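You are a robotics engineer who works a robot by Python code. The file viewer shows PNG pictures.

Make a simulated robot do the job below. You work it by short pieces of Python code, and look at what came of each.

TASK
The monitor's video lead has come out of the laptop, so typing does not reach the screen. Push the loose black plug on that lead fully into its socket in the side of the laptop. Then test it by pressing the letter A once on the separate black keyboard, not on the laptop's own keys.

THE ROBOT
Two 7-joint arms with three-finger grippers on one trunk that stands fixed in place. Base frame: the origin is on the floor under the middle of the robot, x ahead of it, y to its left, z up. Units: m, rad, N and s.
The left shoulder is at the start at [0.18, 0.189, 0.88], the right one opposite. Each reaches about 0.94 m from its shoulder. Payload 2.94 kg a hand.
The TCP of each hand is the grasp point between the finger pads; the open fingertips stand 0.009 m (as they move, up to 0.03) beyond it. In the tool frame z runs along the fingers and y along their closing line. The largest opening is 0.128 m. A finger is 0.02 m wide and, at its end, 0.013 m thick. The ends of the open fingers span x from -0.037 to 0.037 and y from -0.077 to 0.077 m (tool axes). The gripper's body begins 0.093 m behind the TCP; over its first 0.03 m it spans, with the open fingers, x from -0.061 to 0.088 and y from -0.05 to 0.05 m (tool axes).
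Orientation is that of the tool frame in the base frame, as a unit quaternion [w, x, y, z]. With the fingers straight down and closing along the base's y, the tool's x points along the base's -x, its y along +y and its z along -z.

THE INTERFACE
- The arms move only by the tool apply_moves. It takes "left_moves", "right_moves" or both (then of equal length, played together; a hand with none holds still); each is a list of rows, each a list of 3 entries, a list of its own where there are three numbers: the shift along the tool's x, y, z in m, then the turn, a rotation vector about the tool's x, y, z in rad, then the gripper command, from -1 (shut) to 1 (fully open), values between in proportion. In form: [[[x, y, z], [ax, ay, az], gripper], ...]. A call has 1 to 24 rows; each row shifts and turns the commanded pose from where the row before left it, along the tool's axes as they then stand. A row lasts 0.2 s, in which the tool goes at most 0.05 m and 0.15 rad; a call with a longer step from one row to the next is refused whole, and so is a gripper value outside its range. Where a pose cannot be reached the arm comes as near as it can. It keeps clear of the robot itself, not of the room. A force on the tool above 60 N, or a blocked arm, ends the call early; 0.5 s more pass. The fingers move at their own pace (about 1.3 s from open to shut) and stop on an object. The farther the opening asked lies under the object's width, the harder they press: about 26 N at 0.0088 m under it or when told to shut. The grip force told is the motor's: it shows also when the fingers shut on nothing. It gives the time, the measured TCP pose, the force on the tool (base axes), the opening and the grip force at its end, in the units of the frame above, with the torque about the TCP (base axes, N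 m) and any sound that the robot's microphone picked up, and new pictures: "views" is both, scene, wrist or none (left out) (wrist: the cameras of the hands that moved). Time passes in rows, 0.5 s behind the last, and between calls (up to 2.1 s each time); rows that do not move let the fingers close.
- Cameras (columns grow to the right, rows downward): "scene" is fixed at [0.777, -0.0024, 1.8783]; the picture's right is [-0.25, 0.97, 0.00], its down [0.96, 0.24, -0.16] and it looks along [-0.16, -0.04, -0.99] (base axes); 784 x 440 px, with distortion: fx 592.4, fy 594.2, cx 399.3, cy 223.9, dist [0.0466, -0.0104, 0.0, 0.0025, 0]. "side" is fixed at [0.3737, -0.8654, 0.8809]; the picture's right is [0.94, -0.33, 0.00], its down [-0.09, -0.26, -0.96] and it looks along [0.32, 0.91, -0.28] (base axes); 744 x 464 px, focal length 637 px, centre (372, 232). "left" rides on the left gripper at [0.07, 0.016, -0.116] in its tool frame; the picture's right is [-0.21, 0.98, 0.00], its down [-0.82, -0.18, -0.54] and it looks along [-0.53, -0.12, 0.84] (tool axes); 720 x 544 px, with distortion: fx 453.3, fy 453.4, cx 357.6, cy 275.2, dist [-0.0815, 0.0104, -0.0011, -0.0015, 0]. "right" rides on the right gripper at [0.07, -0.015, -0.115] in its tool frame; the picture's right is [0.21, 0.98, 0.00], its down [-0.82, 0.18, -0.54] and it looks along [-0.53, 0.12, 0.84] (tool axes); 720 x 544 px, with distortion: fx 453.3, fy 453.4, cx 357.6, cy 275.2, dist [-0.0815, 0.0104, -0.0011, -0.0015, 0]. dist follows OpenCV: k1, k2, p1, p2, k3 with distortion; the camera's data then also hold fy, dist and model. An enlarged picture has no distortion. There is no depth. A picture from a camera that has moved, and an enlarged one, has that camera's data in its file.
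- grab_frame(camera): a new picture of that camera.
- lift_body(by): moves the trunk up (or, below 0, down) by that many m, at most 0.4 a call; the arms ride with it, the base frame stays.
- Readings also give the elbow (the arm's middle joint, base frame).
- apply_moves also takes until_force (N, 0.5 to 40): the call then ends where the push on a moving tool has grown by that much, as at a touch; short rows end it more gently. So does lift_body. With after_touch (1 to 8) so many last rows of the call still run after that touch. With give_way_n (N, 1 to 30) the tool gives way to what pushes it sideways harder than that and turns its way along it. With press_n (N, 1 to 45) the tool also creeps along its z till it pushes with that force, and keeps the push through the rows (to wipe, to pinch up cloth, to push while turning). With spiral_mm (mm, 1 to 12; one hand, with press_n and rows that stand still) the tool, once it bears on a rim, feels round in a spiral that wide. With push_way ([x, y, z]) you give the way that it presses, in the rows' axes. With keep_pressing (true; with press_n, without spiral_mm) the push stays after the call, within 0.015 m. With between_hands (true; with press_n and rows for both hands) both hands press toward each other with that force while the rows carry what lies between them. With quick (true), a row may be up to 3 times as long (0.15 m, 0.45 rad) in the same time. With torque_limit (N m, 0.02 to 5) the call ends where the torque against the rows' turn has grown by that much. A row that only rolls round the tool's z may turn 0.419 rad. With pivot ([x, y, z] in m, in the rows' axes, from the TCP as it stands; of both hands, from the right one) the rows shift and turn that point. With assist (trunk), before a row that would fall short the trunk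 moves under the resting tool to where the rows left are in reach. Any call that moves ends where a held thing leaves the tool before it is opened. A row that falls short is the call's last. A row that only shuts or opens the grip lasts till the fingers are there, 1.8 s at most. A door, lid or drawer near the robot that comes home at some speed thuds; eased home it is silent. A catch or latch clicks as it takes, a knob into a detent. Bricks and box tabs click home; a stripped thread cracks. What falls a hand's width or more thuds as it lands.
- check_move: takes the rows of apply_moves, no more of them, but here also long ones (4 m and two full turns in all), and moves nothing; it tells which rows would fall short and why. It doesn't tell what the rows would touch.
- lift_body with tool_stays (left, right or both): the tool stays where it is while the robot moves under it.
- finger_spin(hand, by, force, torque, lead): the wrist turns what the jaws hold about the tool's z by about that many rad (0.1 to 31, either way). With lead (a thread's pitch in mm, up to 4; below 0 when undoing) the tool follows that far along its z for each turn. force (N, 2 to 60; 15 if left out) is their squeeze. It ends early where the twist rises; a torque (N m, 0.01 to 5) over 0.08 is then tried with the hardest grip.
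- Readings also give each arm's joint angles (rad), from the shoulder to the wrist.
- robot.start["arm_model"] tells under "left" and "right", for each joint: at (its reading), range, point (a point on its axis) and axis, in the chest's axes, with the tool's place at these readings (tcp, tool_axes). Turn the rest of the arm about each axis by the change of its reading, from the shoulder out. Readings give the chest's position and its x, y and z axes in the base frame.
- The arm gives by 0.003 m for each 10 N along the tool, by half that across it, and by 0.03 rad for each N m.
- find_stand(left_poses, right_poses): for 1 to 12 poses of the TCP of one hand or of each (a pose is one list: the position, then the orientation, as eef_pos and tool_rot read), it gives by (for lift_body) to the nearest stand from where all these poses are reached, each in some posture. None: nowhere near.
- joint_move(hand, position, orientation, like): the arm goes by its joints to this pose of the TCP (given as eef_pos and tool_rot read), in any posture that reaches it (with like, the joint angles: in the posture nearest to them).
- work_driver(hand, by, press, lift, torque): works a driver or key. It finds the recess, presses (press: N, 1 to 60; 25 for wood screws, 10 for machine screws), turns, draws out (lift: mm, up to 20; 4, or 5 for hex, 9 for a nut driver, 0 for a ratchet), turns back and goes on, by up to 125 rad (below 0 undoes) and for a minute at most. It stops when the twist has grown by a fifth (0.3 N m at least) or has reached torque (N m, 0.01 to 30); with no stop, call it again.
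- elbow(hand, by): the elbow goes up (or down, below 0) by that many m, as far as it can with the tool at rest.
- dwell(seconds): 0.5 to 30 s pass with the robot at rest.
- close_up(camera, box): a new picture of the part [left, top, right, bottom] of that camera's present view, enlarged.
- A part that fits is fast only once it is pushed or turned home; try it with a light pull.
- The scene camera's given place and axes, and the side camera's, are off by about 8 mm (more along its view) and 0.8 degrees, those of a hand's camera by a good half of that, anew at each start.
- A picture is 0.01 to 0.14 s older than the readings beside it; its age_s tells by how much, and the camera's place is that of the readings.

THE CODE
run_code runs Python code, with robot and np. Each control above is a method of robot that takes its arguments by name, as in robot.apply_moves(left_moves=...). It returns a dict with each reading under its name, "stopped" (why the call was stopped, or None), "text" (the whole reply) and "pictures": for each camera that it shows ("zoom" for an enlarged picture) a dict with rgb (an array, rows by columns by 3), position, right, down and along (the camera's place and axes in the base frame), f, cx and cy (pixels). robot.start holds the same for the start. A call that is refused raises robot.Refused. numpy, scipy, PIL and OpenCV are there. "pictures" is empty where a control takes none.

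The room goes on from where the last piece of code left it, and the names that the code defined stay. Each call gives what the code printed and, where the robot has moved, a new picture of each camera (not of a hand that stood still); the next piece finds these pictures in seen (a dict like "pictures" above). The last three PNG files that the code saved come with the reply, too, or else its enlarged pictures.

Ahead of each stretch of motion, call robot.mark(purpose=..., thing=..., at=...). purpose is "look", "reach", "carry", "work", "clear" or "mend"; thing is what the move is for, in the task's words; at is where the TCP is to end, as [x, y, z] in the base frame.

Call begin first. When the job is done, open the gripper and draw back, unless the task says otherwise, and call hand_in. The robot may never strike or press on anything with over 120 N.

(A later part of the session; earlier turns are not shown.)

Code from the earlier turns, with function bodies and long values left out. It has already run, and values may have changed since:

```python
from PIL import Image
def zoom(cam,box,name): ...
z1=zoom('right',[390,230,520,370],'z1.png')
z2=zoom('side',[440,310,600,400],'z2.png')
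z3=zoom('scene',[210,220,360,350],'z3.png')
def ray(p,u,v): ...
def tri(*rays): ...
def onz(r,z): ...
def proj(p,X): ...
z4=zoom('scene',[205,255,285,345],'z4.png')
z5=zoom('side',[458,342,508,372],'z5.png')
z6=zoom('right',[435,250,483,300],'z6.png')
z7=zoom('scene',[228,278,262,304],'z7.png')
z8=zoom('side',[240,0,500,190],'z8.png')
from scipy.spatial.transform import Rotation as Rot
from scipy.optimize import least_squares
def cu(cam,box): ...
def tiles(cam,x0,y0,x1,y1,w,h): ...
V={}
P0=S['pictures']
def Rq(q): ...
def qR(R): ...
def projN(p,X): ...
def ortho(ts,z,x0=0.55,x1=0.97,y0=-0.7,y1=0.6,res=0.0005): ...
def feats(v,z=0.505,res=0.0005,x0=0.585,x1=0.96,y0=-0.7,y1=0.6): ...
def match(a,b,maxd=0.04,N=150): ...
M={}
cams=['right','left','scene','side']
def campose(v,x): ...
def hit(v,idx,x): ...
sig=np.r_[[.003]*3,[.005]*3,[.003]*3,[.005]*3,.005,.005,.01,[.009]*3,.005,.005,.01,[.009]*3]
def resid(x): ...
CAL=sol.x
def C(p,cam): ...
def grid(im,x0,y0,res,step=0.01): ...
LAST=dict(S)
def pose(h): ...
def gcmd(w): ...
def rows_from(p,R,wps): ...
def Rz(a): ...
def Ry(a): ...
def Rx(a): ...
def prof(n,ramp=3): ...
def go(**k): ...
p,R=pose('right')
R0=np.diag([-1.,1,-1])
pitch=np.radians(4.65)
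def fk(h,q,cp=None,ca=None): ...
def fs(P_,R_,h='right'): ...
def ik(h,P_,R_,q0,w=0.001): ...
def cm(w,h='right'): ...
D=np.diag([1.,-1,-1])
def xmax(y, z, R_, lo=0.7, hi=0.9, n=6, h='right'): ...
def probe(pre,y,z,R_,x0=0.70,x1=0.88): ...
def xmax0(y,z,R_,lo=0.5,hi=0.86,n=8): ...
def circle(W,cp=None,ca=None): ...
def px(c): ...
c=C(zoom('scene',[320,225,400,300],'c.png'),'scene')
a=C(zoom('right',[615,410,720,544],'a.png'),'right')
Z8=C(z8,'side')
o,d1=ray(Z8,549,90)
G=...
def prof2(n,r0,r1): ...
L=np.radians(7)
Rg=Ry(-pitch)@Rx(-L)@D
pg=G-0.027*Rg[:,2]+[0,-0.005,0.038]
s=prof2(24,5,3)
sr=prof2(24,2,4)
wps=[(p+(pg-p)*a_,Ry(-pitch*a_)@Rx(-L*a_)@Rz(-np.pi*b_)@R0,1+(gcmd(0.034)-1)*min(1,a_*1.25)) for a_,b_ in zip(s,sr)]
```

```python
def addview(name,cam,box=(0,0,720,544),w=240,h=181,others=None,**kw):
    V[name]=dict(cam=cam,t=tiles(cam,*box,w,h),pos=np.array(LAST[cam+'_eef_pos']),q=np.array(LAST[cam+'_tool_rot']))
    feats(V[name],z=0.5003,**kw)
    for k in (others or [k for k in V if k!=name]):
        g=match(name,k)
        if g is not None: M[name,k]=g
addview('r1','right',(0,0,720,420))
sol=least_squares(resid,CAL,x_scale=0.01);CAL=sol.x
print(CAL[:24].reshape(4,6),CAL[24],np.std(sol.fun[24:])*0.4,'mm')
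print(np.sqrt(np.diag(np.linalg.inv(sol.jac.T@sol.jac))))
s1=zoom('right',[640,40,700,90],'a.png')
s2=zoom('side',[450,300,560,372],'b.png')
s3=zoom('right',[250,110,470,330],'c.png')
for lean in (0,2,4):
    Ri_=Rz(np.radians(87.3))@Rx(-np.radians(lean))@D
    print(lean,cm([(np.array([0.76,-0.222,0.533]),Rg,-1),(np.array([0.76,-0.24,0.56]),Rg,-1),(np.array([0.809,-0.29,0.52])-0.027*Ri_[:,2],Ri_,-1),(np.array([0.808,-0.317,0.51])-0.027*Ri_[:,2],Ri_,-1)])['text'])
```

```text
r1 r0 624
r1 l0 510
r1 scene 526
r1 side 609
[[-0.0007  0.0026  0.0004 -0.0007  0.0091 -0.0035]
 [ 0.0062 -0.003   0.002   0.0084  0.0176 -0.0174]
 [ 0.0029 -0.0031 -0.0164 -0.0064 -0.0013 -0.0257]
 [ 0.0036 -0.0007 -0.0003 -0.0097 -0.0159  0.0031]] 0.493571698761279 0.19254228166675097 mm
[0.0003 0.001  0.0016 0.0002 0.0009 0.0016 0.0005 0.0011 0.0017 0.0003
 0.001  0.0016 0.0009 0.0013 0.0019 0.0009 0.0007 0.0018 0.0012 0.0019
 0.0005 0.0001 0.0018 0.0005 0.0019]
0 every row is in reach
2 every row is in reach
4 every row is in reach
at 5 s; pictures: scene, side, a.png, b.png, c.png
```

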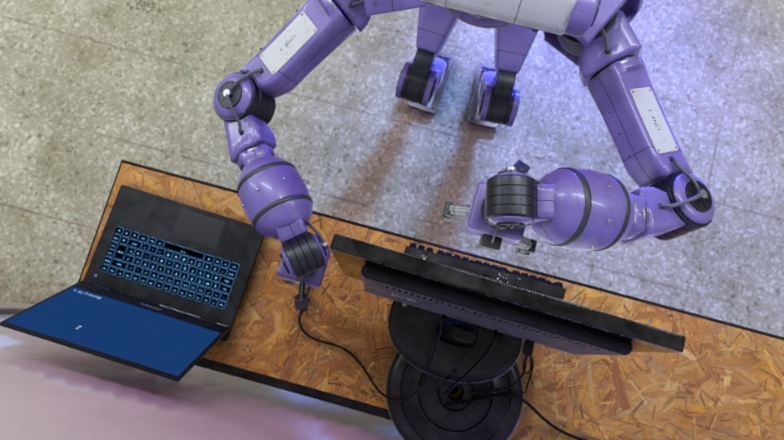

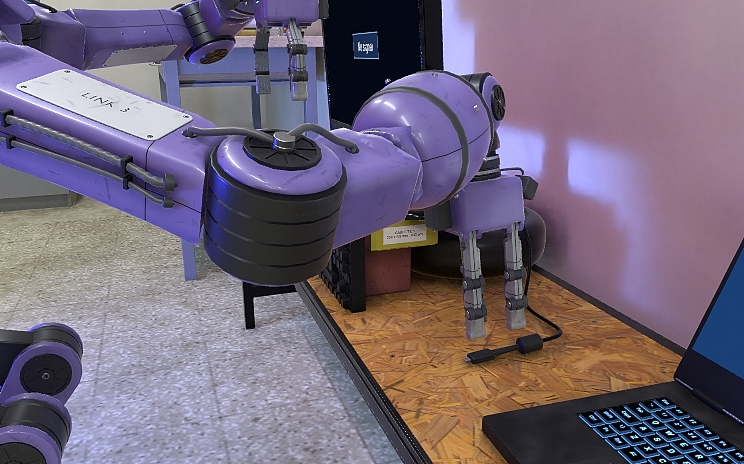

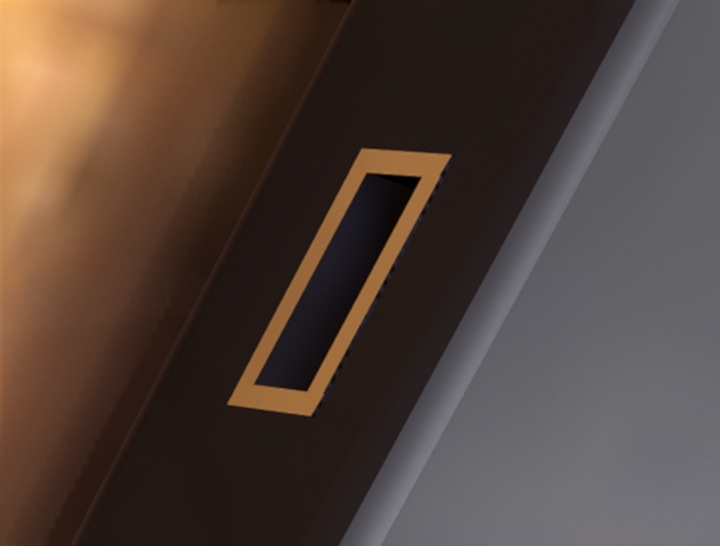

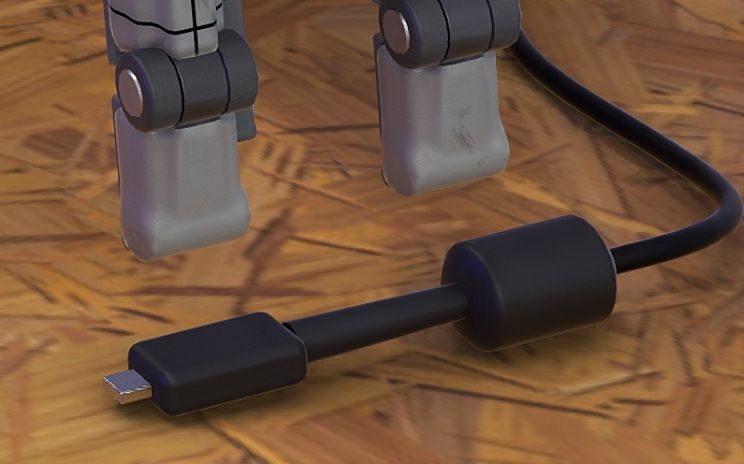

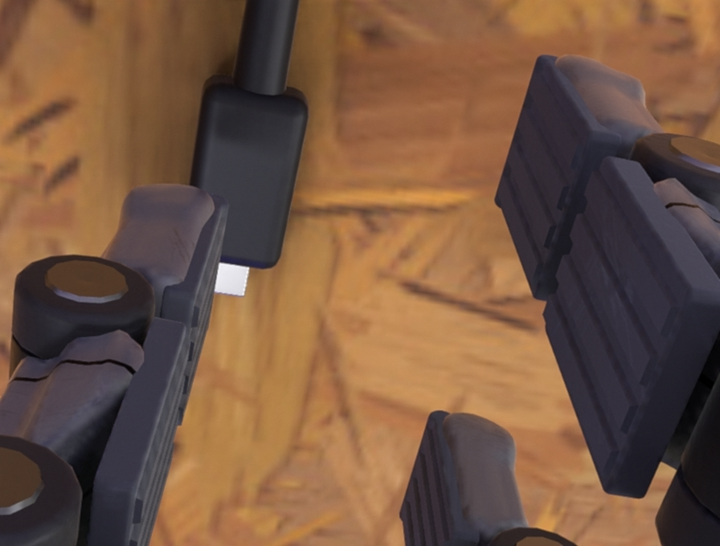

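```python
def hv(): return [k for k in V if V[k]['cam'] in ('right','left')]
for k in V: V[k]['name']=k
def campose(v,x):
    i=cams.index(v['cam']);d=x[6*i:6*i+6]
    p_,R_=v['pc']+v['Rc']@d[:3], v['Rc']@Rot.from_rotvec(d[3:]).as_matrix()
    if v.get('name') in hv():
        j=25+6*hv().index(v['name']);e=x[j:j+6];E=Rot.from_rotvec(e[3:]).as_matrix();c_=V[v['name']]['pos']
        p_,R_=c_+E@(p_-c_)+e[:3],E@R_
    return p_,R_
def resid(x):
    r=[x[:24]/sig,x[25:]/np.tile([.0007]*3+[.003]*3,len(hv()))]
    for (a,b),g in M.items():
        r.append(((hit(V[a],g[:,0],x)-hit(V[b],g[:,1],x))[:,:2]).ravel()/0.0004)
    return np.concatenate(r)
def calib():
    global CAL
    for k in V: V[k]['name']=k
    x=np.r_[CAL,np.zeros(25+6*len(hv())-len(CAL))]
    sol=least_squares(resid,x,x_scale=0.01);CAL=sol.x
    print(CAL[:24].reshape(4,6),CAL[24],np.std(sol.fun[len(x):])*0.4,'mm');print(CAL[25:].reshape(-1,6))
def C(p,cam,name=None):
    Rc=np.stack([p['right'],p['down'],p['along']],1);u,_,vt=np.linalg.svd(Rc)
    pp,R=campose(dict(cam=cam,name=name,pc=np.array(p['position']),Rc=u@vt),CAL)
    q=dict(p);q.update(position=pp,right=R[:,0],down=R[:,1],along=R[:,2]);return q
print([t['position'] for t in V['r1']['t']][::4],s1['position'],s3['position'],[t['along'] for t in V['r1']['t']][::4],s3['along'])
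calib()
def tool(name):
    j=25+6*hv().index(name);e=CAL[j:j+6];return V[name]['pos']+e[:3],Rot.from_rotvec(e[3:]).as_matrix()@Rq(V[name]['q'])
Z6,Z5,Z4,Z7=C(z6,'right','r0'),C(z5,'side'),C(z4,'scene'),C(z7,'scene')
S1,S2,S3=C(s1,'right','r1'),C(s2,'side'),C(s3,'right','r1')
print('tip top -y',tri(ray(Z6,367,110),ray(Z5,122,291),ray(Z4,731,51),ray(S3,245,295)))
print('tip top +y',tri(ray(Z6,441,122),ray(Z5,80,256),ray(Z4,747,55)))
print('root top -y',tri(ray(Z6,349,170),ray(Z5,190,273),ray(Z4,727,63)))
print('root top +y',tri(ray(Z6,422,181),ray(Z5,148,237),ray(Z4,743,68)))
print('ferrite',tri(ray(C(z1,'right','r0'),290,392),ray(C(z2,'side'),416,180),ray(C(z3,'scene'),456,286)))
print('socket',tri(ray(S1,337,282),ray(Z7,383,228)))
tp,tR=tool('r1');print(tp,tR)
f1=tri(ray(S3,401,515),ray(S2,124,246));f2=tri(ray(S3,496,203),ray(S2,385,183))
for f in (f1,f2): print(f,tR.T@(f[0]-tp))
for uv in [(540,57),(496,203),(432,413),(401,515),(228,207)]:
    o,d=ray(S3,*uv);print(onz((tR.T@(o-tp),tR.T@d),0.028))
```

```text
[array([ 0.7945, -0.1985,  0.6872]), array([ 0.7945, -0.1985,  0.6872]), array([ 0.7945, -0.1985,  0.6872])] [ 0.7945 -0.1985  0.6872] [ 0.7945 -0.1985  0.6872] [array([-0.4631, -0.2223, -0.858 ]), array([-0.4631, -0.2223, -0.858 ]), array([-0.4631, -0.2223, -0.858 ])] [-0.4631 -0.2223 -0.858 ]
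[[ 0.0017  0.0037  0.0001 -0.0004  0.0027  0.0059]
 [ 0.006   0.0018  0.0053  0.0062  0.0087 -0.0055]
 [-0.0009  0.0005 -0.009  -0.0056  0.0003 -0.0141]
 [-0.0033 -0.0023  0.0053 -0.0096 -0.0047  0.0063]] 0.4966543668443267 0.11605218404233096 mm
[[-0.     -0.0001 -0.0007  0.0002  0.0003  0.0009]
 [ 0.0003  0.0003 -0.0002  0.0014  0.0022  0.0029]
 [-0.0002 -0.0002  0.0008 -0.0013 -0.0007 -0.0023]]
tip top -y (array([ 0.7118, -0.2245,  0.5025]), [0.00017231605177033817, 4.0592842772148435e-05, 0.00033412801365194193, 0.00039838048787257973])
tip top +y (array([ 0.7119, -0.2166,  0.5018]), [7.428966558395055e-05, 9.362016404911877e-05, 0.00013816199066195967])
root top -y (array([ 0.718 , -0.2243,  0.5031]), [0.00019978454026696593, 0.0001870542728443514, 0.00014691921893074782])
root top +y (array([ 0.7182, -0.2166,  0.5024]), [3.156936773811847e-05, 8.200818223906758e-05, 5.581854018471473e-05])
ferrite (array([ 0.8036, -0.2205,  0.5085]), [0.00031980578447231983, 0.0004279497593165081, 0.00026886963460144776])
socket (array([ 0.8112, -0.3608,  0.5089]), [0.00016858759124603075, 0.0001685875912458704])
[ 0.7325 -0.2273  0.5721] [[ 0.9971 -0.0092  0.0761]
 [ 0.0006 -0.9919 -0.1272]
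 [ 0.0766  0.1269 -0.989 ]]
(array([ 0.6972, -0.2498,  0.5477]), [0.00038514036609838963, 0.00038514036609827443]) [-0.0371  0.0195  0.0244]
(array([ 0.7508, -0.2499,  0.5516]), [0.00044772389481190146, 0.0004477238948117911]) [0.0167 0.0197 0.0246]
[0.0353 0.0202 0.028 ]
[0.0151 0.0202 0.028 ]
[-0.02    0.0202  0.028 ]
[-0.0402  0.0202  0.028 ]
[ 0.0068 -0.0156  0.028 ]
at 5 s; pictures: none, as the robot has not moved
```

```python
from scipy.spatial.transform import Slerp
def line(h,P1,R1,n,g,r0=2,r1=3,start=None):
    p_,R_=start or pose(h)
    w=Rot.from_matrix(R1@R_.T).as_rotvec()
    return [(p_+(P1-p_)*a_,Rot.from_rotvec(w*a_).as_matrix()@R_,g) for a_ in prof2(n,r0,r1)]
def play(h,wps,**k):
    p_,R_=pose(h);return go(**{h+'_moves':rows_from(p_,R_,wps)},**k)
def go(**k):
    k.setdefault('views','none')
    r=robot.apply_moves(**k);LAST.update(r)
    skip=[h for h in ('left','right') if h+'_moves' not in k]
    print('\n'.join(l for l in r['text'].split('\n') if not any(l.startswith(h+'_') for h in skip) and not l.startswith(('chest axes','trunk'))));return r
Rg=Rz(np.radians(-2))@Ry(np.radians(-3.5))@Rx(np.radians(-6.5))@D
pg=np.array([0.7655,-0.2205,0.5053])-Rg@np.array([0,-0.001,0.020]);pg[2]=0.5256
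pg=pg-(tp-V['r1']['pos']);print(pg)
w=line('right',pg,Rg,8,gcmd(0.034))
print(cm(w)['text'])
robot.mark(purpose='reach',thing='loose black plug',at=pg.tolist())
r=play('right',w,until_force=5)
s2=zoom('side',[450,300,580,385],'b.png')
```

```text
[ 0.7646 -0.219   0.5248]
every row is in reach
clock: 8.2
right_eef_pos: [0.7666, -0.2171, 0.5244]
right_tool_rot: [0.055, 0.998, -0.022, 0.032]
right_wrist_force: [0.1, 0.7, 0.9]
right_torque: [0.0, -0.02, 0.0]
right_opening: 0.0344
right_gripper_force: 0.0
right_joint angles: [1.691, 0.962, -0.757, 1.351, -2.105, 1.674, 0.684]
right_elbow: [0.4675, -0.3753, 0.7418]
right joints allow a turn about the tool's z of: [2.618, -3.665]
chest position: [0.1308, 0.0, 0.8861]
at 8 s; pictures: scene, right, side, b.png
```

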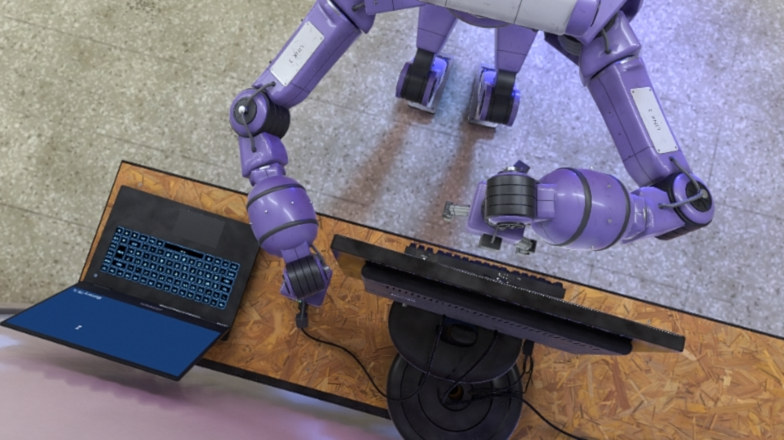

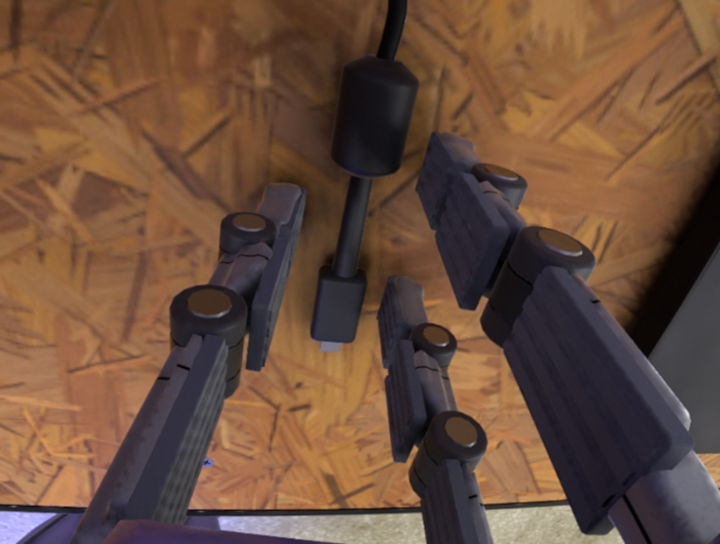

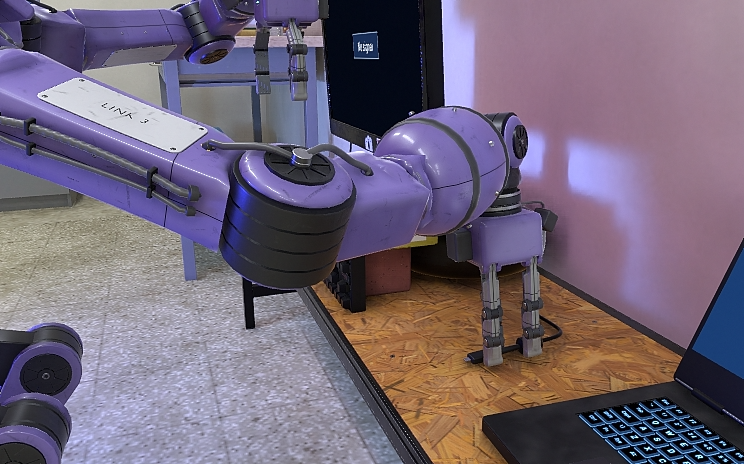

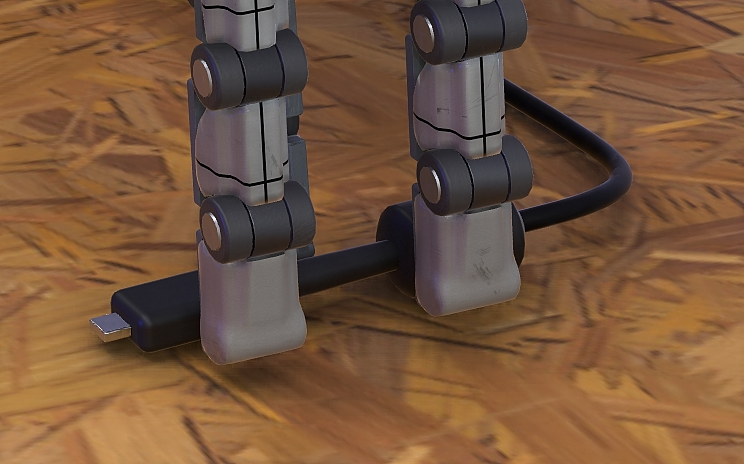

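```python
addview('r2','right',(0,0,720,480),others=['r0','r1','side','scene'])
calib()
tp,tR=tool('r2')
Z6,Z5,Z4,Z7=C(z6,'right','r0'),C(z5,'side'),C(z4,'scene'),C(z7,'scene')
pts=dict(tipm=tri(ray(Z6,367,110),ray(Z5,122,291),ray(Z4,731,51))[0],tipp=tri(ray(Z6,441,122),ray(Z5,80,256),ray(Z4,747,55))[0],
 fer=tri(ray(C(z1,'right','r0'),290,392),ray(C(z2,'side'),416,180),ray(C(z3,'scene'),456,286))[0])
for k,v in pts.items(): print(k,v,tR.T@(v-tp))
S3=C(s3,'right','r1');t1p,t1R=tool('r1')
for uv,uv2 in [((401,515),(203,350)),((496,203),(419,304))]:
    o,d=ray(S3,*uv);o=tR@t1R.T@(o-t1p)+tp;d=tR@t1R.T@d
    f=tri((o,d),ray(C(s2,'side'),*uv2));print(f,tR.T@(f[0]-tp))
pre=zoom('right',[290,250,390,360],'a.png')
```

```text
r2 r0 439
r2 r1 316
r2 side 524
r2 scene 364
[[ 0.0019  0.0039  0.0001 -0.0005  0.0031  0.0065]
 [ 0.006   0.0017  0.0052  0.0062  0.0089 -0.0059]
 [-0.0006  0.0005 -0.0086 -0.0056  0.0002 -0.0147]
 [-0.003  -0.0024  0.0058 -0.0096 -0.0053  0.0062]] 0.49682221225377576 0.11218360307988923 mm
[[-0.     -0.0002 -0.0008 -0.0004  0.0002  0.0017]
 [ 0.0003  0.0003 -0.0002  0.0014  0.0022  0.0031]
 [-0.0002  0.0004  0.0008 -0.0006 -0.0006 -0.0014]
 [-0.0001 -0.0006  0.0001 -0.0015 -0.0002 -0.0019]]
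tipm [ 0.7119 -0.224   0.5025] [-0.0557  0.0065  0.0192]
tipp [ 0.7118 -0.2163  0.5019] [-0.0561 -0.0012  0.0189]
fer [ 0.8035 -0.2202  0.5087] [ 0.0359 -0.0011  0.0182]
(array([ 0.7299, -0.2377,  0.5015]), [0.0006130566856578138, 0.0006130566856579917]) [-0.0372  0.0191  0.0228]
(array([ 0.7835, -0.2402,  0.505 ]), [0.00024182948277448745, 0.00024182948277443565]) [0.0166 0.0193 0.023 ]
at 8 s; pictures: a.png
```

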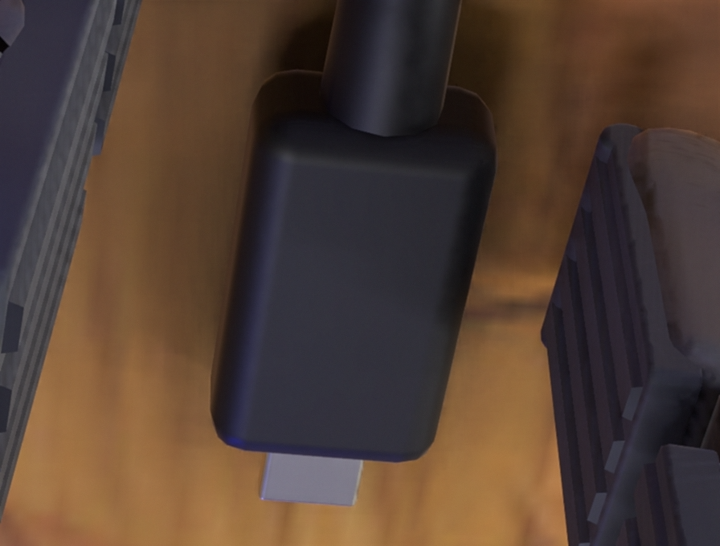

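```python
Z3v=[0,0,0]
r=go(right_moves=[[Z3v,Z3v,-1]])
s2=zoom('side',[450,300,580,385],'b.png')
s3=zoom('right',[250,40,470,380],'c.png')
s4=zoom('right',[290,250,390,360],'a.png')
```

```text
clock: 9.1
right_eef_pos: [0.7665, -0.2171, 0.5244]
right_tool_rot: [0.055, 0.998, -0.022, 0.032]
right_wrist_force: [0.4, 0.6, 0.4]
right_mean force: [0.27, -0.18, 0.12]
right_torque: [-0.01, 0.0, 0.01]
right_opening: 0.0145
right_gripper_force: 25.4
right_joint angles: [1.691, 0.962, -0.757, 1.351, -2.105, 1.674, 0.686]
right_elbow: [0.4675, -0.3753, 0.7418]
right joints allow a turn about the tool's z of: [2.618, -3.665]
chest position: [0.1308, 0.0, 0.8861]
at 9 s; pictures: scene, right, side, b.png, c.png, a.png
```

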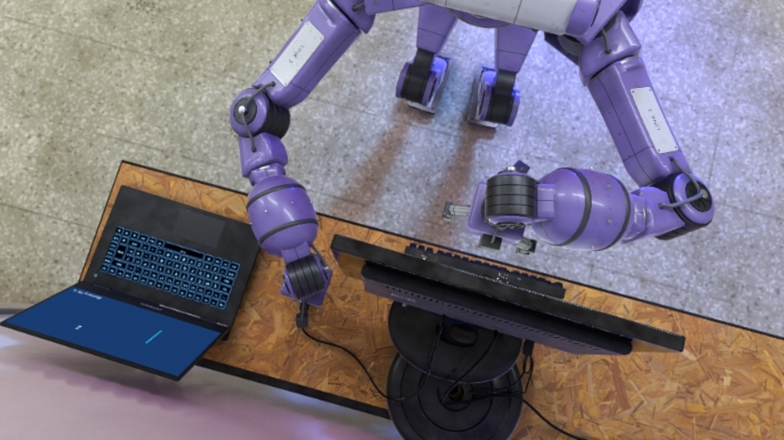

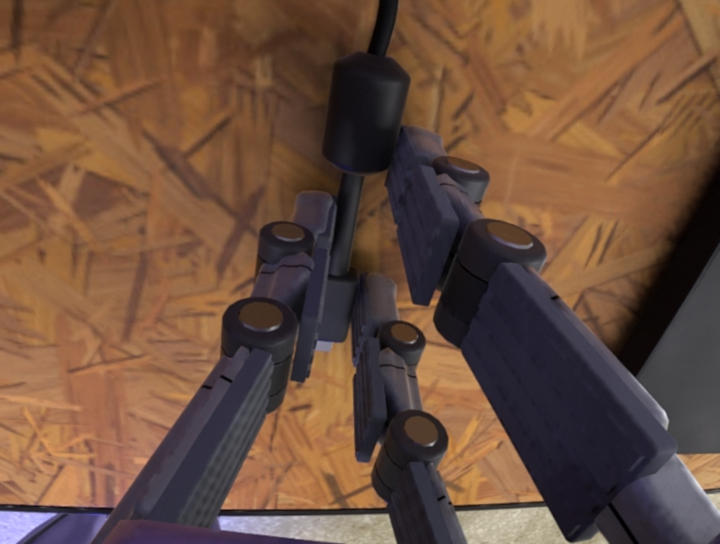

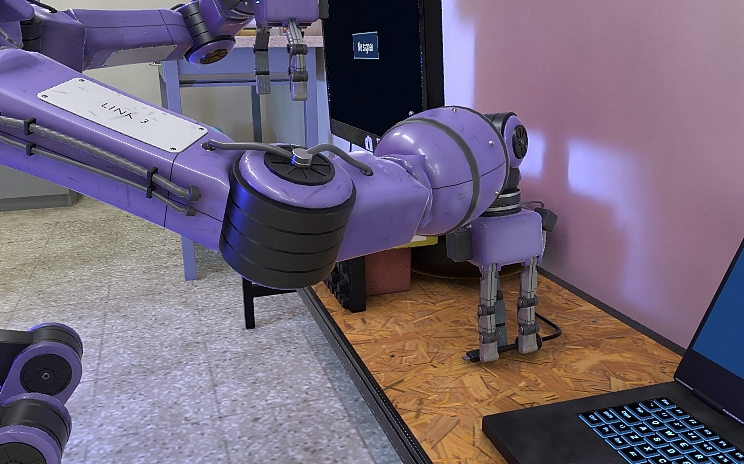

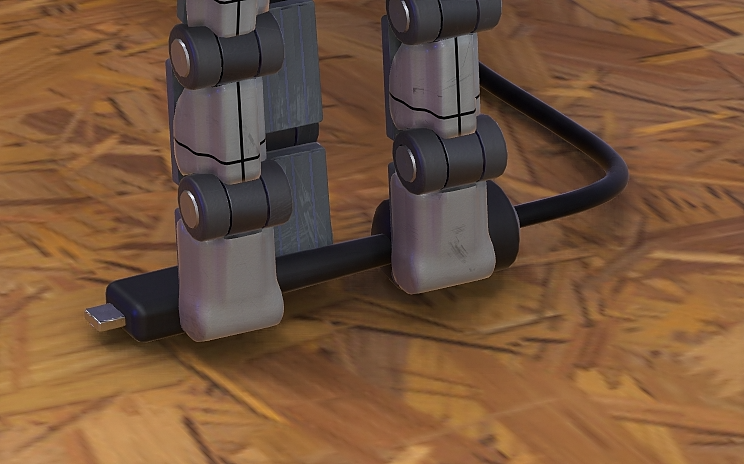

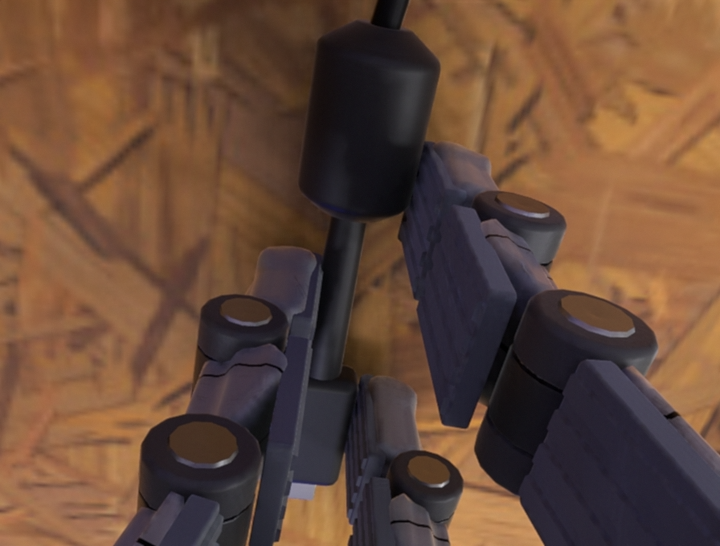

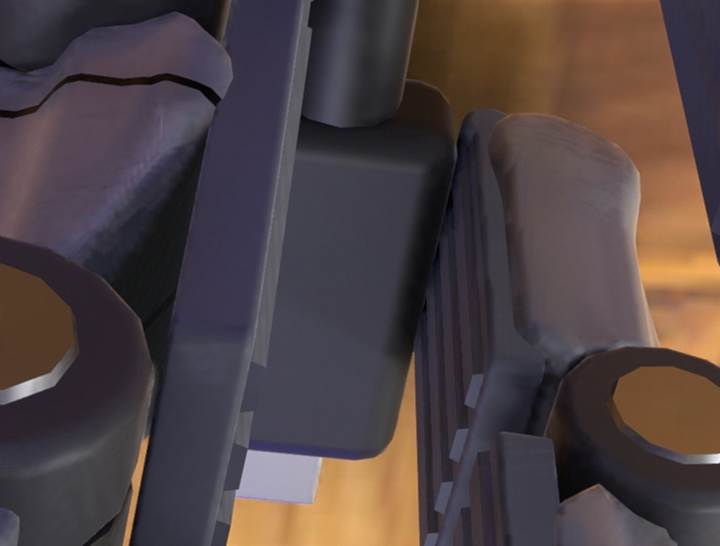

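```python
h1=zoom('right',[312,334,344,358],'a.png')
h2=zoom('side',[460,348,486,364],'b.png')
sc=[C(t,'scene') for t in V['scene']['t']]
zz=C(cu('scene',[215,222,285,345]),'scene')
r0=[C(t,'right','r0') for t in V['r0']['t']]
r1=[C(t,'right','r1') for t in V['r1']['t']]
def br(im,g=0.6): return (255*(im/255.)**g).astype(np.uint8)
Image.fromarray(np.hstack([grid(br(ortho(p_,0.517,0.65,0.92,-0.40,-0.32,0.00025)),0.65,-0.40,0.00025) for p_ in (sc,r0,r1)])).save('o1.png')
S1=C(s1,'right','r1');Z7=C(z7,'scene')
sk=tri(ray(S1,337,282),ray(Z7,383,228));print(sk)
def onplane(r,P_,n):
    o,d=r;return o+d*((P_-o)@n)/(d@n)
nn=Rz(np.radians(-2.6))@[0,1,0]
for uv in [(361,149),(451,155),(312,416),(227,404),(367,174),(420,177),(306,391),(255,384),(510,222),(540,240),(230,225)]: print(uv,onplane(ray(S1,*uv),sk[0],nn))
```

```text
(array([ 0.8112, -0.3603,  0.5091]), [0.00016941189399768676, 0.00016941189399798722])
(361, 149) [ 0.8162 -0.3606  0.5066]
(451, 155) [ 0.8162 -0.3606  0.5115]
(312, 416) [ 0.8059 -0.3601  0.5116]
(227, 404) [ 0.8059 -0.3601  0.5067]
(367, 174) [ 0.8153 -0.3605  0.5076]
(420, 177) [ 0.8153 -0.3605  0.5105]
(306, 391) [ 0.8068 -0.3601  0.5106]
(255, 384) [ 0.8068 -0.3601  0.5076]
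(510, 222) [ 0.8139 -0.3604  0.5163]
(540, 240) [ 0.8133 -0.3604  0.5182]
(230, 225) [ 0.8129 -0.3604  0.5016]
at 9 s; pictures: a.png, b.png, o1.png
```

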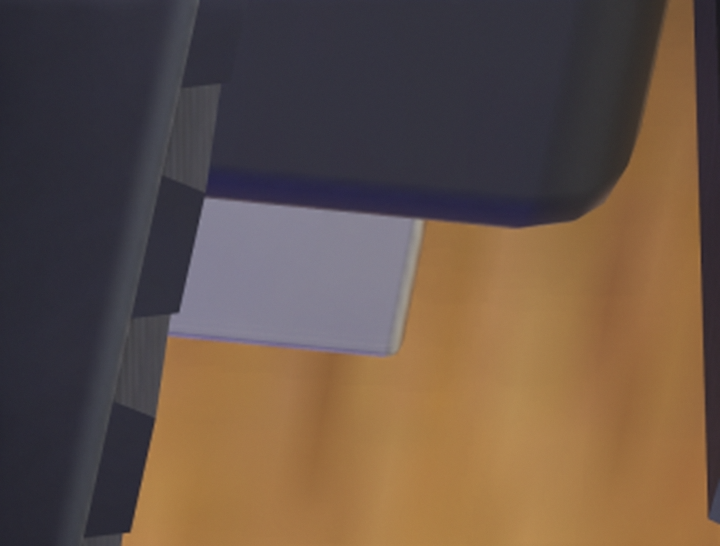

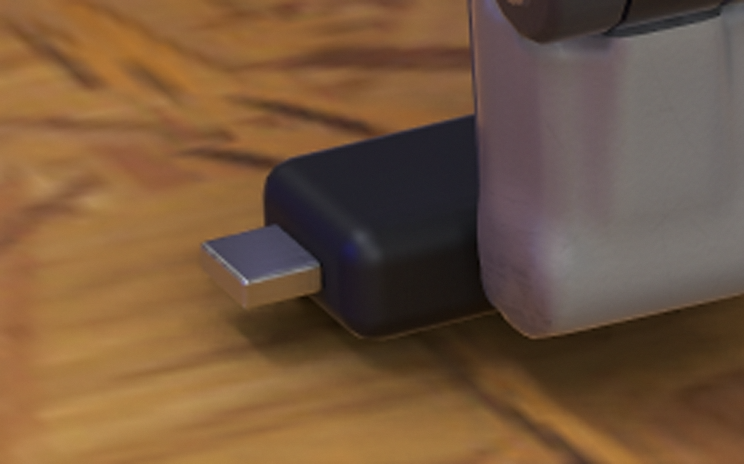

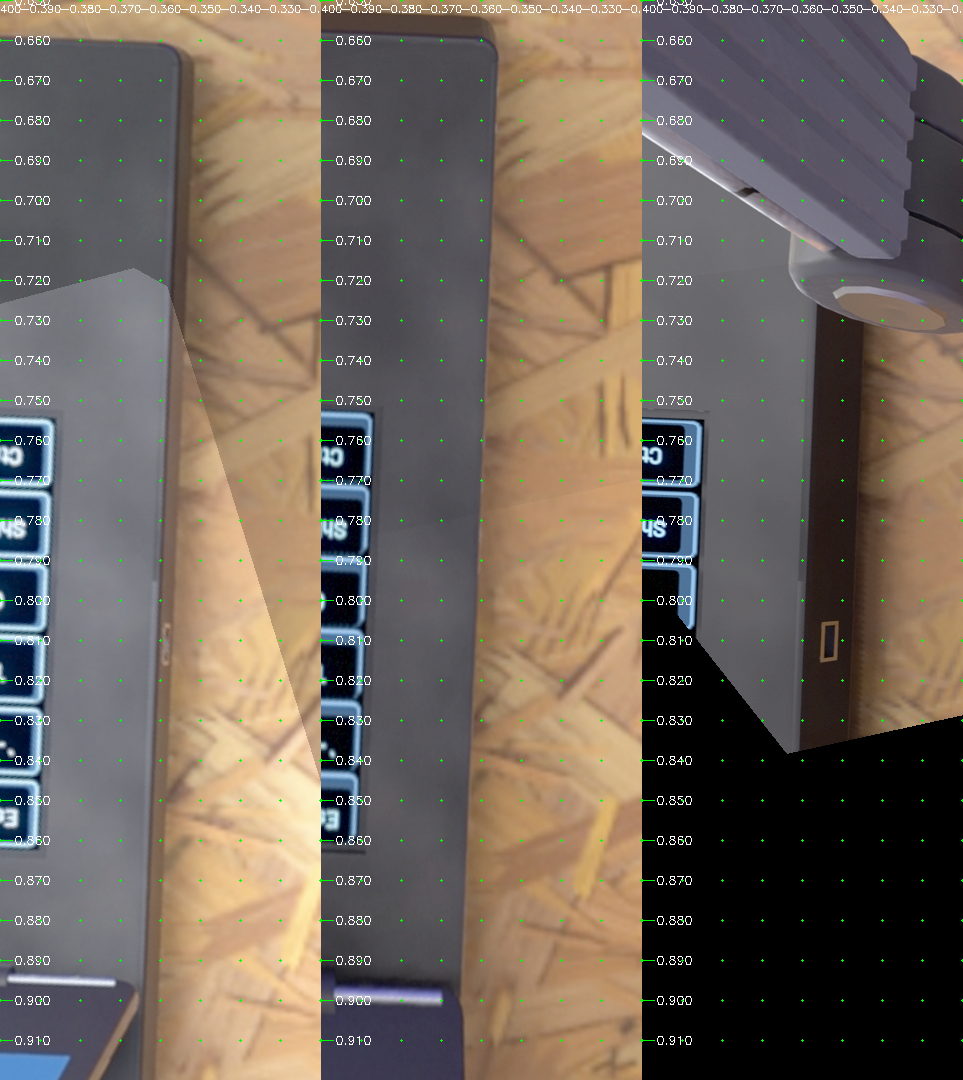

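```python
addview('r3','right',(0,0,720,480),others=['r0','r1','side','r2'])
calib()
tp,tR=tool('r3')
H1,H2=C(h1,'right','r3'),C(h2,'side')
cm_=tri(ray(H1,393,352),ray(H2,246,283));print(cm_)
def plane(p_,uv1,uv2):
    o,d1=ray(p_,*uv1);_,d2=ray(p_,*uv2);n=np.cross(d1,d2);return o,n/np.linalg.norm(n)
o,n=plane(H1,(170,333),(393,352))
cp_=onplane(ray(H2,203,245),o,n);cm2=onplane(ray(H2,246,283),o,n);print(cp_,cm2,cp_-cm2)
a=zoom('right',[305,45,430,290],'a.png')
b=zoom('side',[492,330,546,360],'b.png')
print(a['f'],b['f'])
```

```text
r3 r0 458
r3 r1 377
r3 side 532
r3 r2 519
[[ 0.0019  0.004   0.0001 -0.0004  0.0032  0.0069]
 [ 0.006   0.0017  0.0053  0.0062  0.009  -0.006 ]
 [-0.0005  0.0004 -0.0083 -0.0057  0.0001 -0.0148]
 [-0.0029 -0.0025  0.006  -0.0096 -0.0055  0.0061]] 0.49691509244251364 0.11033779684570255 mm
[[-0.     -0.0002 -0.0009 -0.0006  0.      0.0021]
 [ 0.0003  0.0003 -0.0002  0.0014  0.0022  0.0031]
 [-0.0002  0.0006  0.0007 -0.0005 -0.0004 -0.001 ]
 [-0.0001 -0.0005  0.0001 -0.0012 -0.     -0.0015]
 [-0.     -0.0003  0.0002 -0.0007 -0.0007 -0.0013]]
(array([ 0.7119, -0.2206,  0.5035]), [0.00014704881467075465, 0.00014704881467083466])
[ 0.7119 -0.2137  0.5033] [ 0.7118 -0.221   0.5037] [ 0.      0.0074 -0.0004]
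990.1 8782.2
at 9 s; pictures: a.png, b.png
```

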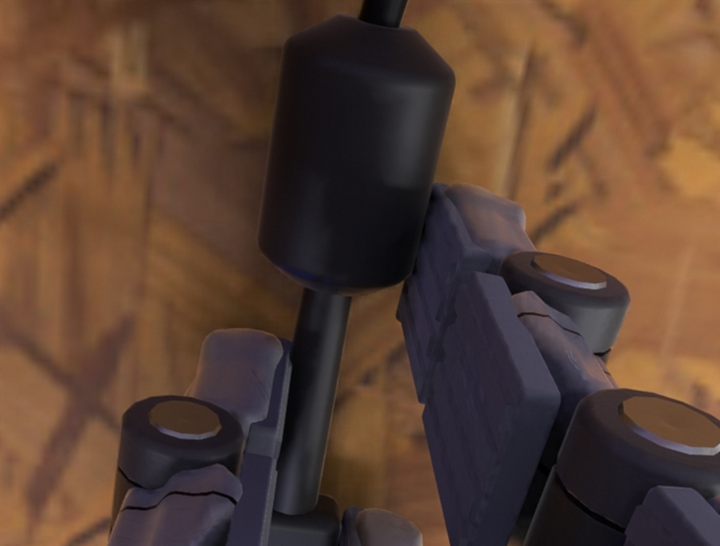

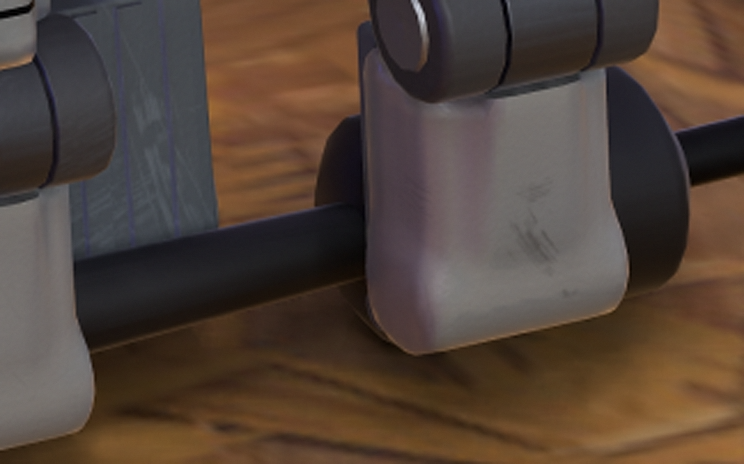

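```python
A_,B_=C(a,'right','r3'),C(b,'side')
o,n=plane(A_,(367.5,70),(339.5,240))
pa=onplane(ray(B_,355,241),o,n);pb=onplane(ray(B_,100,301),o,n)
tipc=(cp_+cm2)/2+[0.0001,0,-0.0012]
ax=(pa-tipc)/np.linalg.norm(pa-tipc);print(tipc,pa,pb,ax,(pa-pb)/np.linalg.norm(pa-pb))
o,n=plane(H2,(203,245),(246,283));e=np.cross(n,ax);e*=np.sign(-e[1])/np.linalg.norm(e);print('edge',e,np.degrees(np.arcsin(e[2])))
o,n=plane(H2,(276,226),(319,264));e2=np.cross(n,ax);e2*=np.sign(-e2[1])/np.linalg.norm(e2);print('edge',e2)
e=(e+e2)/np.linalg.norm(e+e2)
Rp=np.stack([ax,e,np.cross(ax,e)],1)   # plug frame like the tool's: x to the rear, z down
Rtp=tR.T@Rp;ttp=tR.T@(tipc-tp);print(ttp,np.degrees(Rot.from_matrix(Rtp).as_rotvec()))
SK=tri(ray(C(s1,'right','r1'),337,281),ray(C(z7,'scene'),383,228))[0];print(SK)
Rs=Rz(np.radians(90-2.3))@D;nn=Rs[:,0]
def tgt(d,dz=0,dx=0):
    R_=Rs@Rtp.T;return SK+d*nn+[0,0,dz]+dx*Rs[:,1]-R_@ttp,R_
P1,R1=tgt(0.020,0.001);print(P1,R1)
w=line('right',P1,R1,16,-1,4,4)
tt=np.arange(1,17)/16
w=[(P_+[0,0,0.016*np.sin(np.pi*t**0.7)],R_,g) for (P_,R_,g),t in zip(w,tt)]
print(np.array([x[0] for x in w]))
print(cm(w+[(*tgt(-0.012),-1)])['text'])
```

```text
[ 0.7119 -0.2174  0.5023] [ 0.7882 -0.2179  0.5076] [ 0.7613 -0.2181  0.5063] [ 0.9975 -0.0068  0.0701] [0.9987 0.0095 0.0509]
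edge [-0.0109 -0.9982  0.0583] 3.3405486438538246
edge [-0.0103 -0.9987  0.0496]
[-0.0559  0.0002  0.0188] [ 3.3085  0.3441 -1.9694]
[ 0.8112 -0.3602  0.5091]
[ 0.815  -0.2843  0.5286] [[ 0.0746  0.9956  0.0573]
 [ 0.9972 -0.0742 -0.0093]
 [-0.005   0.0578 -0.9983]]
[[ 0.7674 -0.2184  0.5315]
 [ 0.7693 -0.221   0.5353]
 [ 0.7721 -0.2249  0.5381]
 [ 0.7758 -0.23    0.5401]
 [ 0.7795 -0.2352  0.5413]
 [ 0.7833 -0.2404  0.5418]
 [ 0.787  -0.2455  0.5419]
 [ 0.7907 -0.2507  0.5415]
 [ 0.7945 -0.2559  0.5406]
 [ 0.7982 -0.2611  0.5395]
 [ 0.8019 -0.2662  0.5381]
 [ 0.8056 -0.2714  0.5365]
 [ 0.8094 -0.2766  0.5347]
 [ 0.8122 -0.2805  0.5328]
 [ 0.814  -0.283   0.5307]
 [ 0.815  -0.2843  0.5286]]
every row is in reach
at 9 s; pictures: scene, side
```

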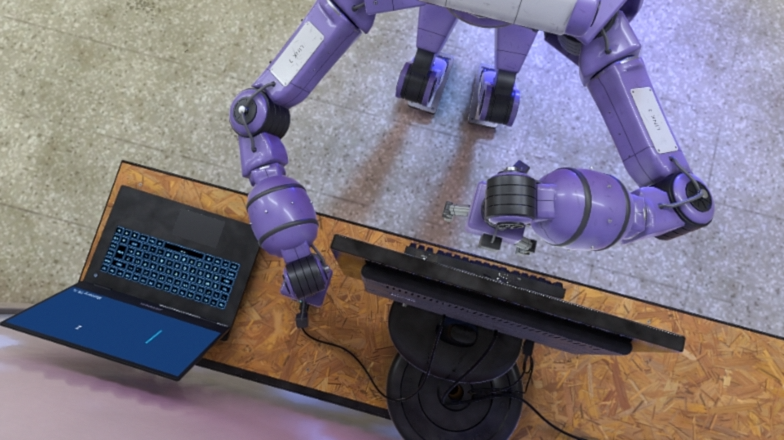

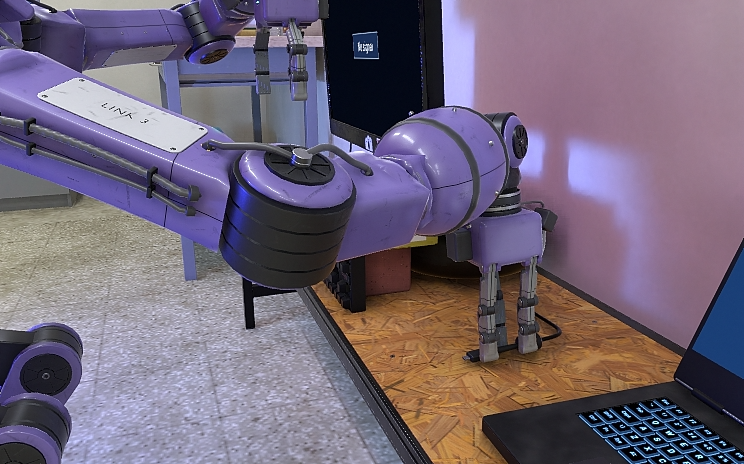

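```python
P1,R1=tgt(0.020,0.002)
w=line('right',P1,R1,16,-1,4,4)
w=[(P_+[0,0,0.016*np.sin(np.pi*t**0.7)],R_,g) for (P_,R_,g),t in zip(w,tt)]
robot.mark(purpose='carry',thing='loose black plug',at=P1.tolist())
r=play('right',w)
h1=zoom('right',[298,330,358,385],'a.png')
u,v=proj(C(P0['side'],'side'),SK+0.024*nn+[0,0,0.002])
h2=zoom('side',[u-16,v-10,u+16,v+10],'b.png')
h3=zoom('side',[u-90,v-80,u+50,v+20],'c.png')
```

```text
clock: 12.8
right_eef_pos: [0.8146, -0.2844, 0.5307]
right_tool_rot: [0.023, 0.732, 0.681, 0.018]
right_wrist_force: [1.0, 0.2, -0.1]
right_torque: [0.0, 0.0, -0.01]
right_opening: 0.0145
right_gripper_force: 25.6
right_joint angles: [1.81, 1.025, -0.88, 1.04, -1.897, 1.501, -1.119]
right_elbow: [0.4779, -0.3758, 0.7799]
right joints allow a turn about the tool's z of: [4.363, -1.92]
chest position: [0.1308, 0.0, 0.8861]
at 13 s; pictures: scene, right, side, a.png, b.png, c.png
```

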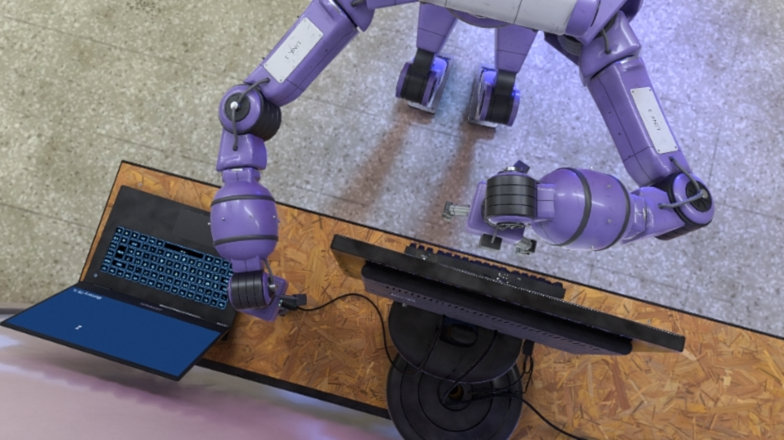

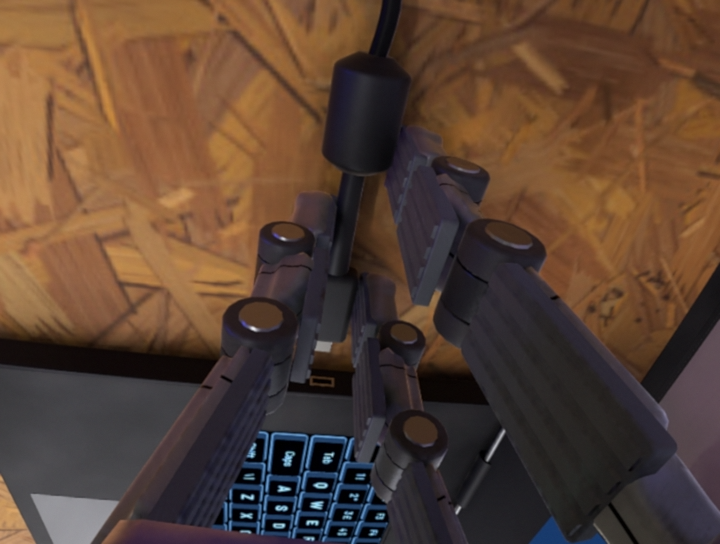

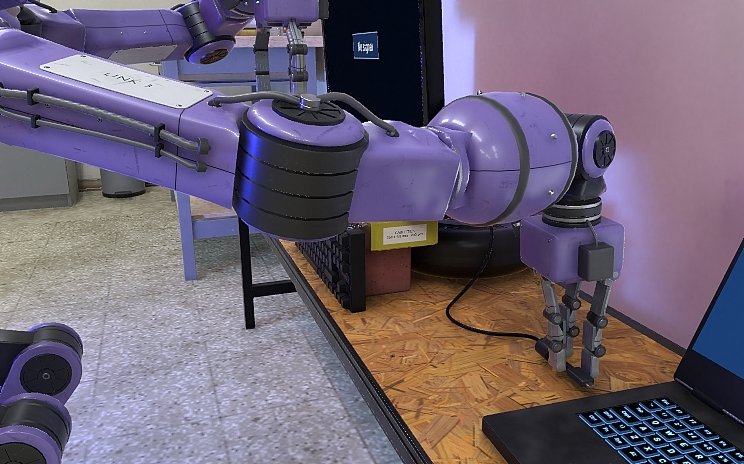

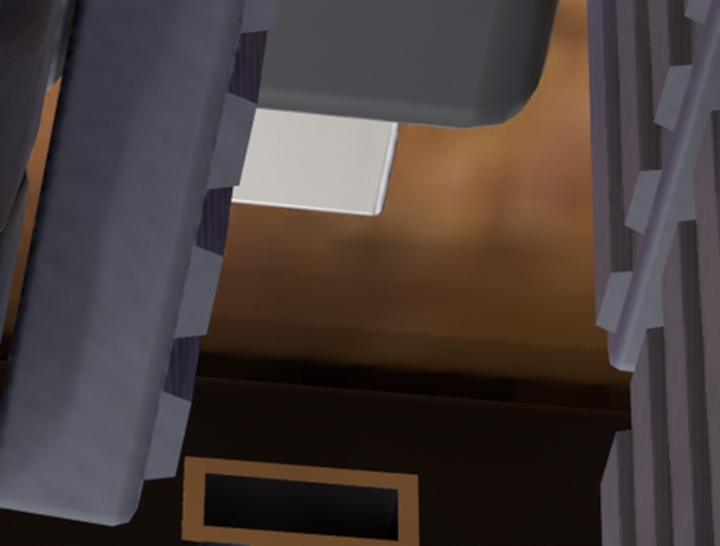

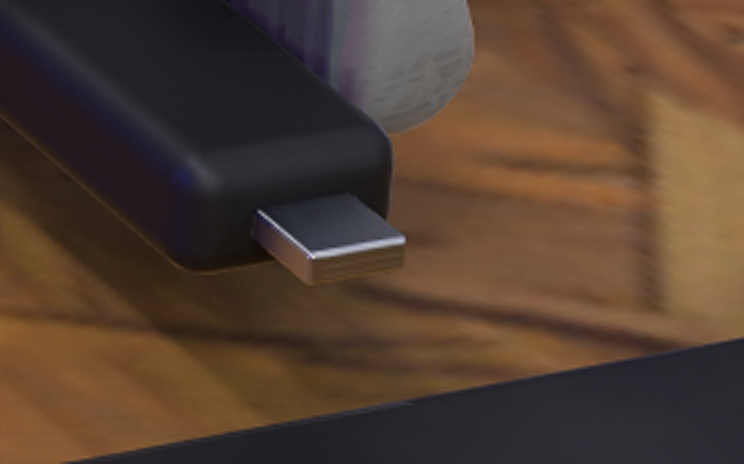

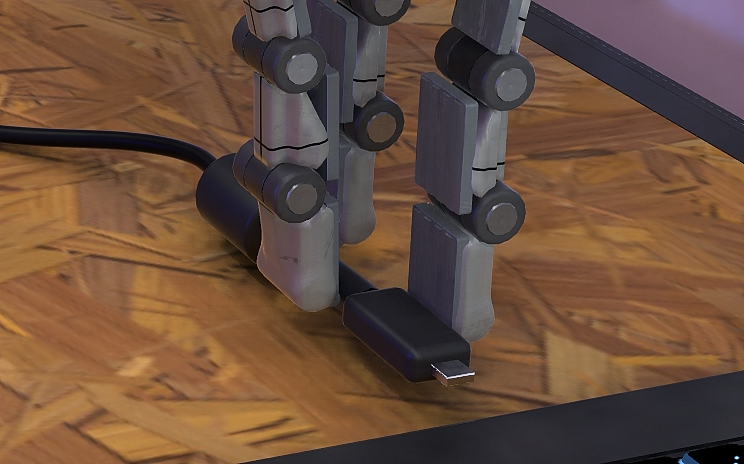

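```python
addview('r4','right',(0,0,720,380),others=['r0','r1','side','r2','scene'])
calib()
tp,tR=tool('r4')
H1,H2=C(h1,'right','r4'),C(h2,'side')
S1=C(s1,'right','r1');Z7=C(z7,'scene')
SKr=tri(ray(S1,337,281),ray(Z7,383,228),ray(H1,301,507));print('socket',SKr);SK=SKr[0]
print('r1+r4',tri(ray(S1,337,281),ray(H1,301,507)))
loc=lambda X:1000*Rs.T@(X-SK)
for uv in [(205,473),(398,489),(398,541),(204,526)]: print('inner',loc(onplane(ray(H1,*uv),SK,nn)))
c1=tri(ray(H1,378,213),ray(H2,403,239));print('corner',loc(c1[0]),c1[1],tR.T@(c1[0]-tp))
o,n=plane(H1,(232,200),(378,213))
for uv in [(311,256),(403,239)]: print(loc(onplane(ray(H2,*uv),o,n)))
for uv in [(310,255),(405,238),(405,265),(311,285)]: print('face',loc(onplane(ray(H2,*uv),c1[0],nn)))
for uv in [(256,209),(350,194)]: print('root',loc(onplane(ray(H2,*uv),c1[0]+0.0064*nn,nn)))
print('pred',loc(tp+tR@ttp),np.degrees(Rot.from_matrix(Rs.T@tR@Rtp).as_rotvec()))
t3p,t3R=tool('r3');print('old corner',t3R.T@(cm_[0]-t3p))
a=zoom('right',[305,45,430,290],'a.png')
b=zoom('side',[u-62,v-50,u+18,v+10],'b.png')
```

```text
r4 r0 308
r4 r1 58
r4 side 219
r4 scene 291
[[ 0.0018  0.0033  0.0002 -0.0002  0.003   0.0076]
 [ 0.0066  0.0018  0.0054  0.0062  0.0088 -0.0057]
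 [-0.0003  0.0007 -0.0096 -0.0057  0.0001 -0.0143]
 [-0.003  -0.0021  0.0052 -0.0096 -0.005   0.0062]] 0.49623765986877627 0.11157401279818789 mm
[[ 0.0005 -0.0001 -0.0005 -0.0009 -0.0003  0.0024]
 [ 0.0003  0.0003 -0.0002  0.0013  0.0022  0.003 ]
 [-0.0002  0.0004  0.0008 -0.0003 -0.0001 -0.0008]
 [-0.     -0.0006  0.0001 -0.0011  0.0002 -0.0012]
 [ 0.     -0.0005  0.0002 -0.0005 -0.0004 -0.001 ]
 [-0.0006  0.0004 -0.0005  0.001  -0.001  -0.0014]]
socket (array([ 0.8117, -0.3605,  0.5084]), [0.00011136761703264352, 0.00018760197889272084, 8.183788585694419e-05])
r1+r4 (array([ 0.8116, -0.3609,  0.508 ]), [8.477093515371884e-06, 8.477093515348477e-06])
inner [-0.     -4.3197  1.565 ]
inner [-0.      4.2206  1.5237]
inner [-0.      4.1751 -1.5163]
inner [-0.     -4.2976 -1.5184]
corner [20.7522  0.2273 -3.3048] [6.265323224685984e-05, 6.265323224703174e-05] [-0.0557  0.0017  0.0188]
[20.6979 -7.3209 -3.2917]
[20.7163  0.1305 -3.3168]
face [20.7522 -7.3697 -3.3484]
face [20.7522  0.3152 -3.3434]
face [20.7522  0.5476 -1.179 ]
face [20.7522 -7.0382 -0.9359]
root [27.1522 -7.3222 -3.4228]
root [27.1522  0.3456 -3.2841]
pred [20.6239 -1.3352 -3.2654] [-0.0754  0.0609 -0.0581]
old corner [-0.0557  0.0034  0.0179]
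at 13 s; pictures: a.png, b.png
```

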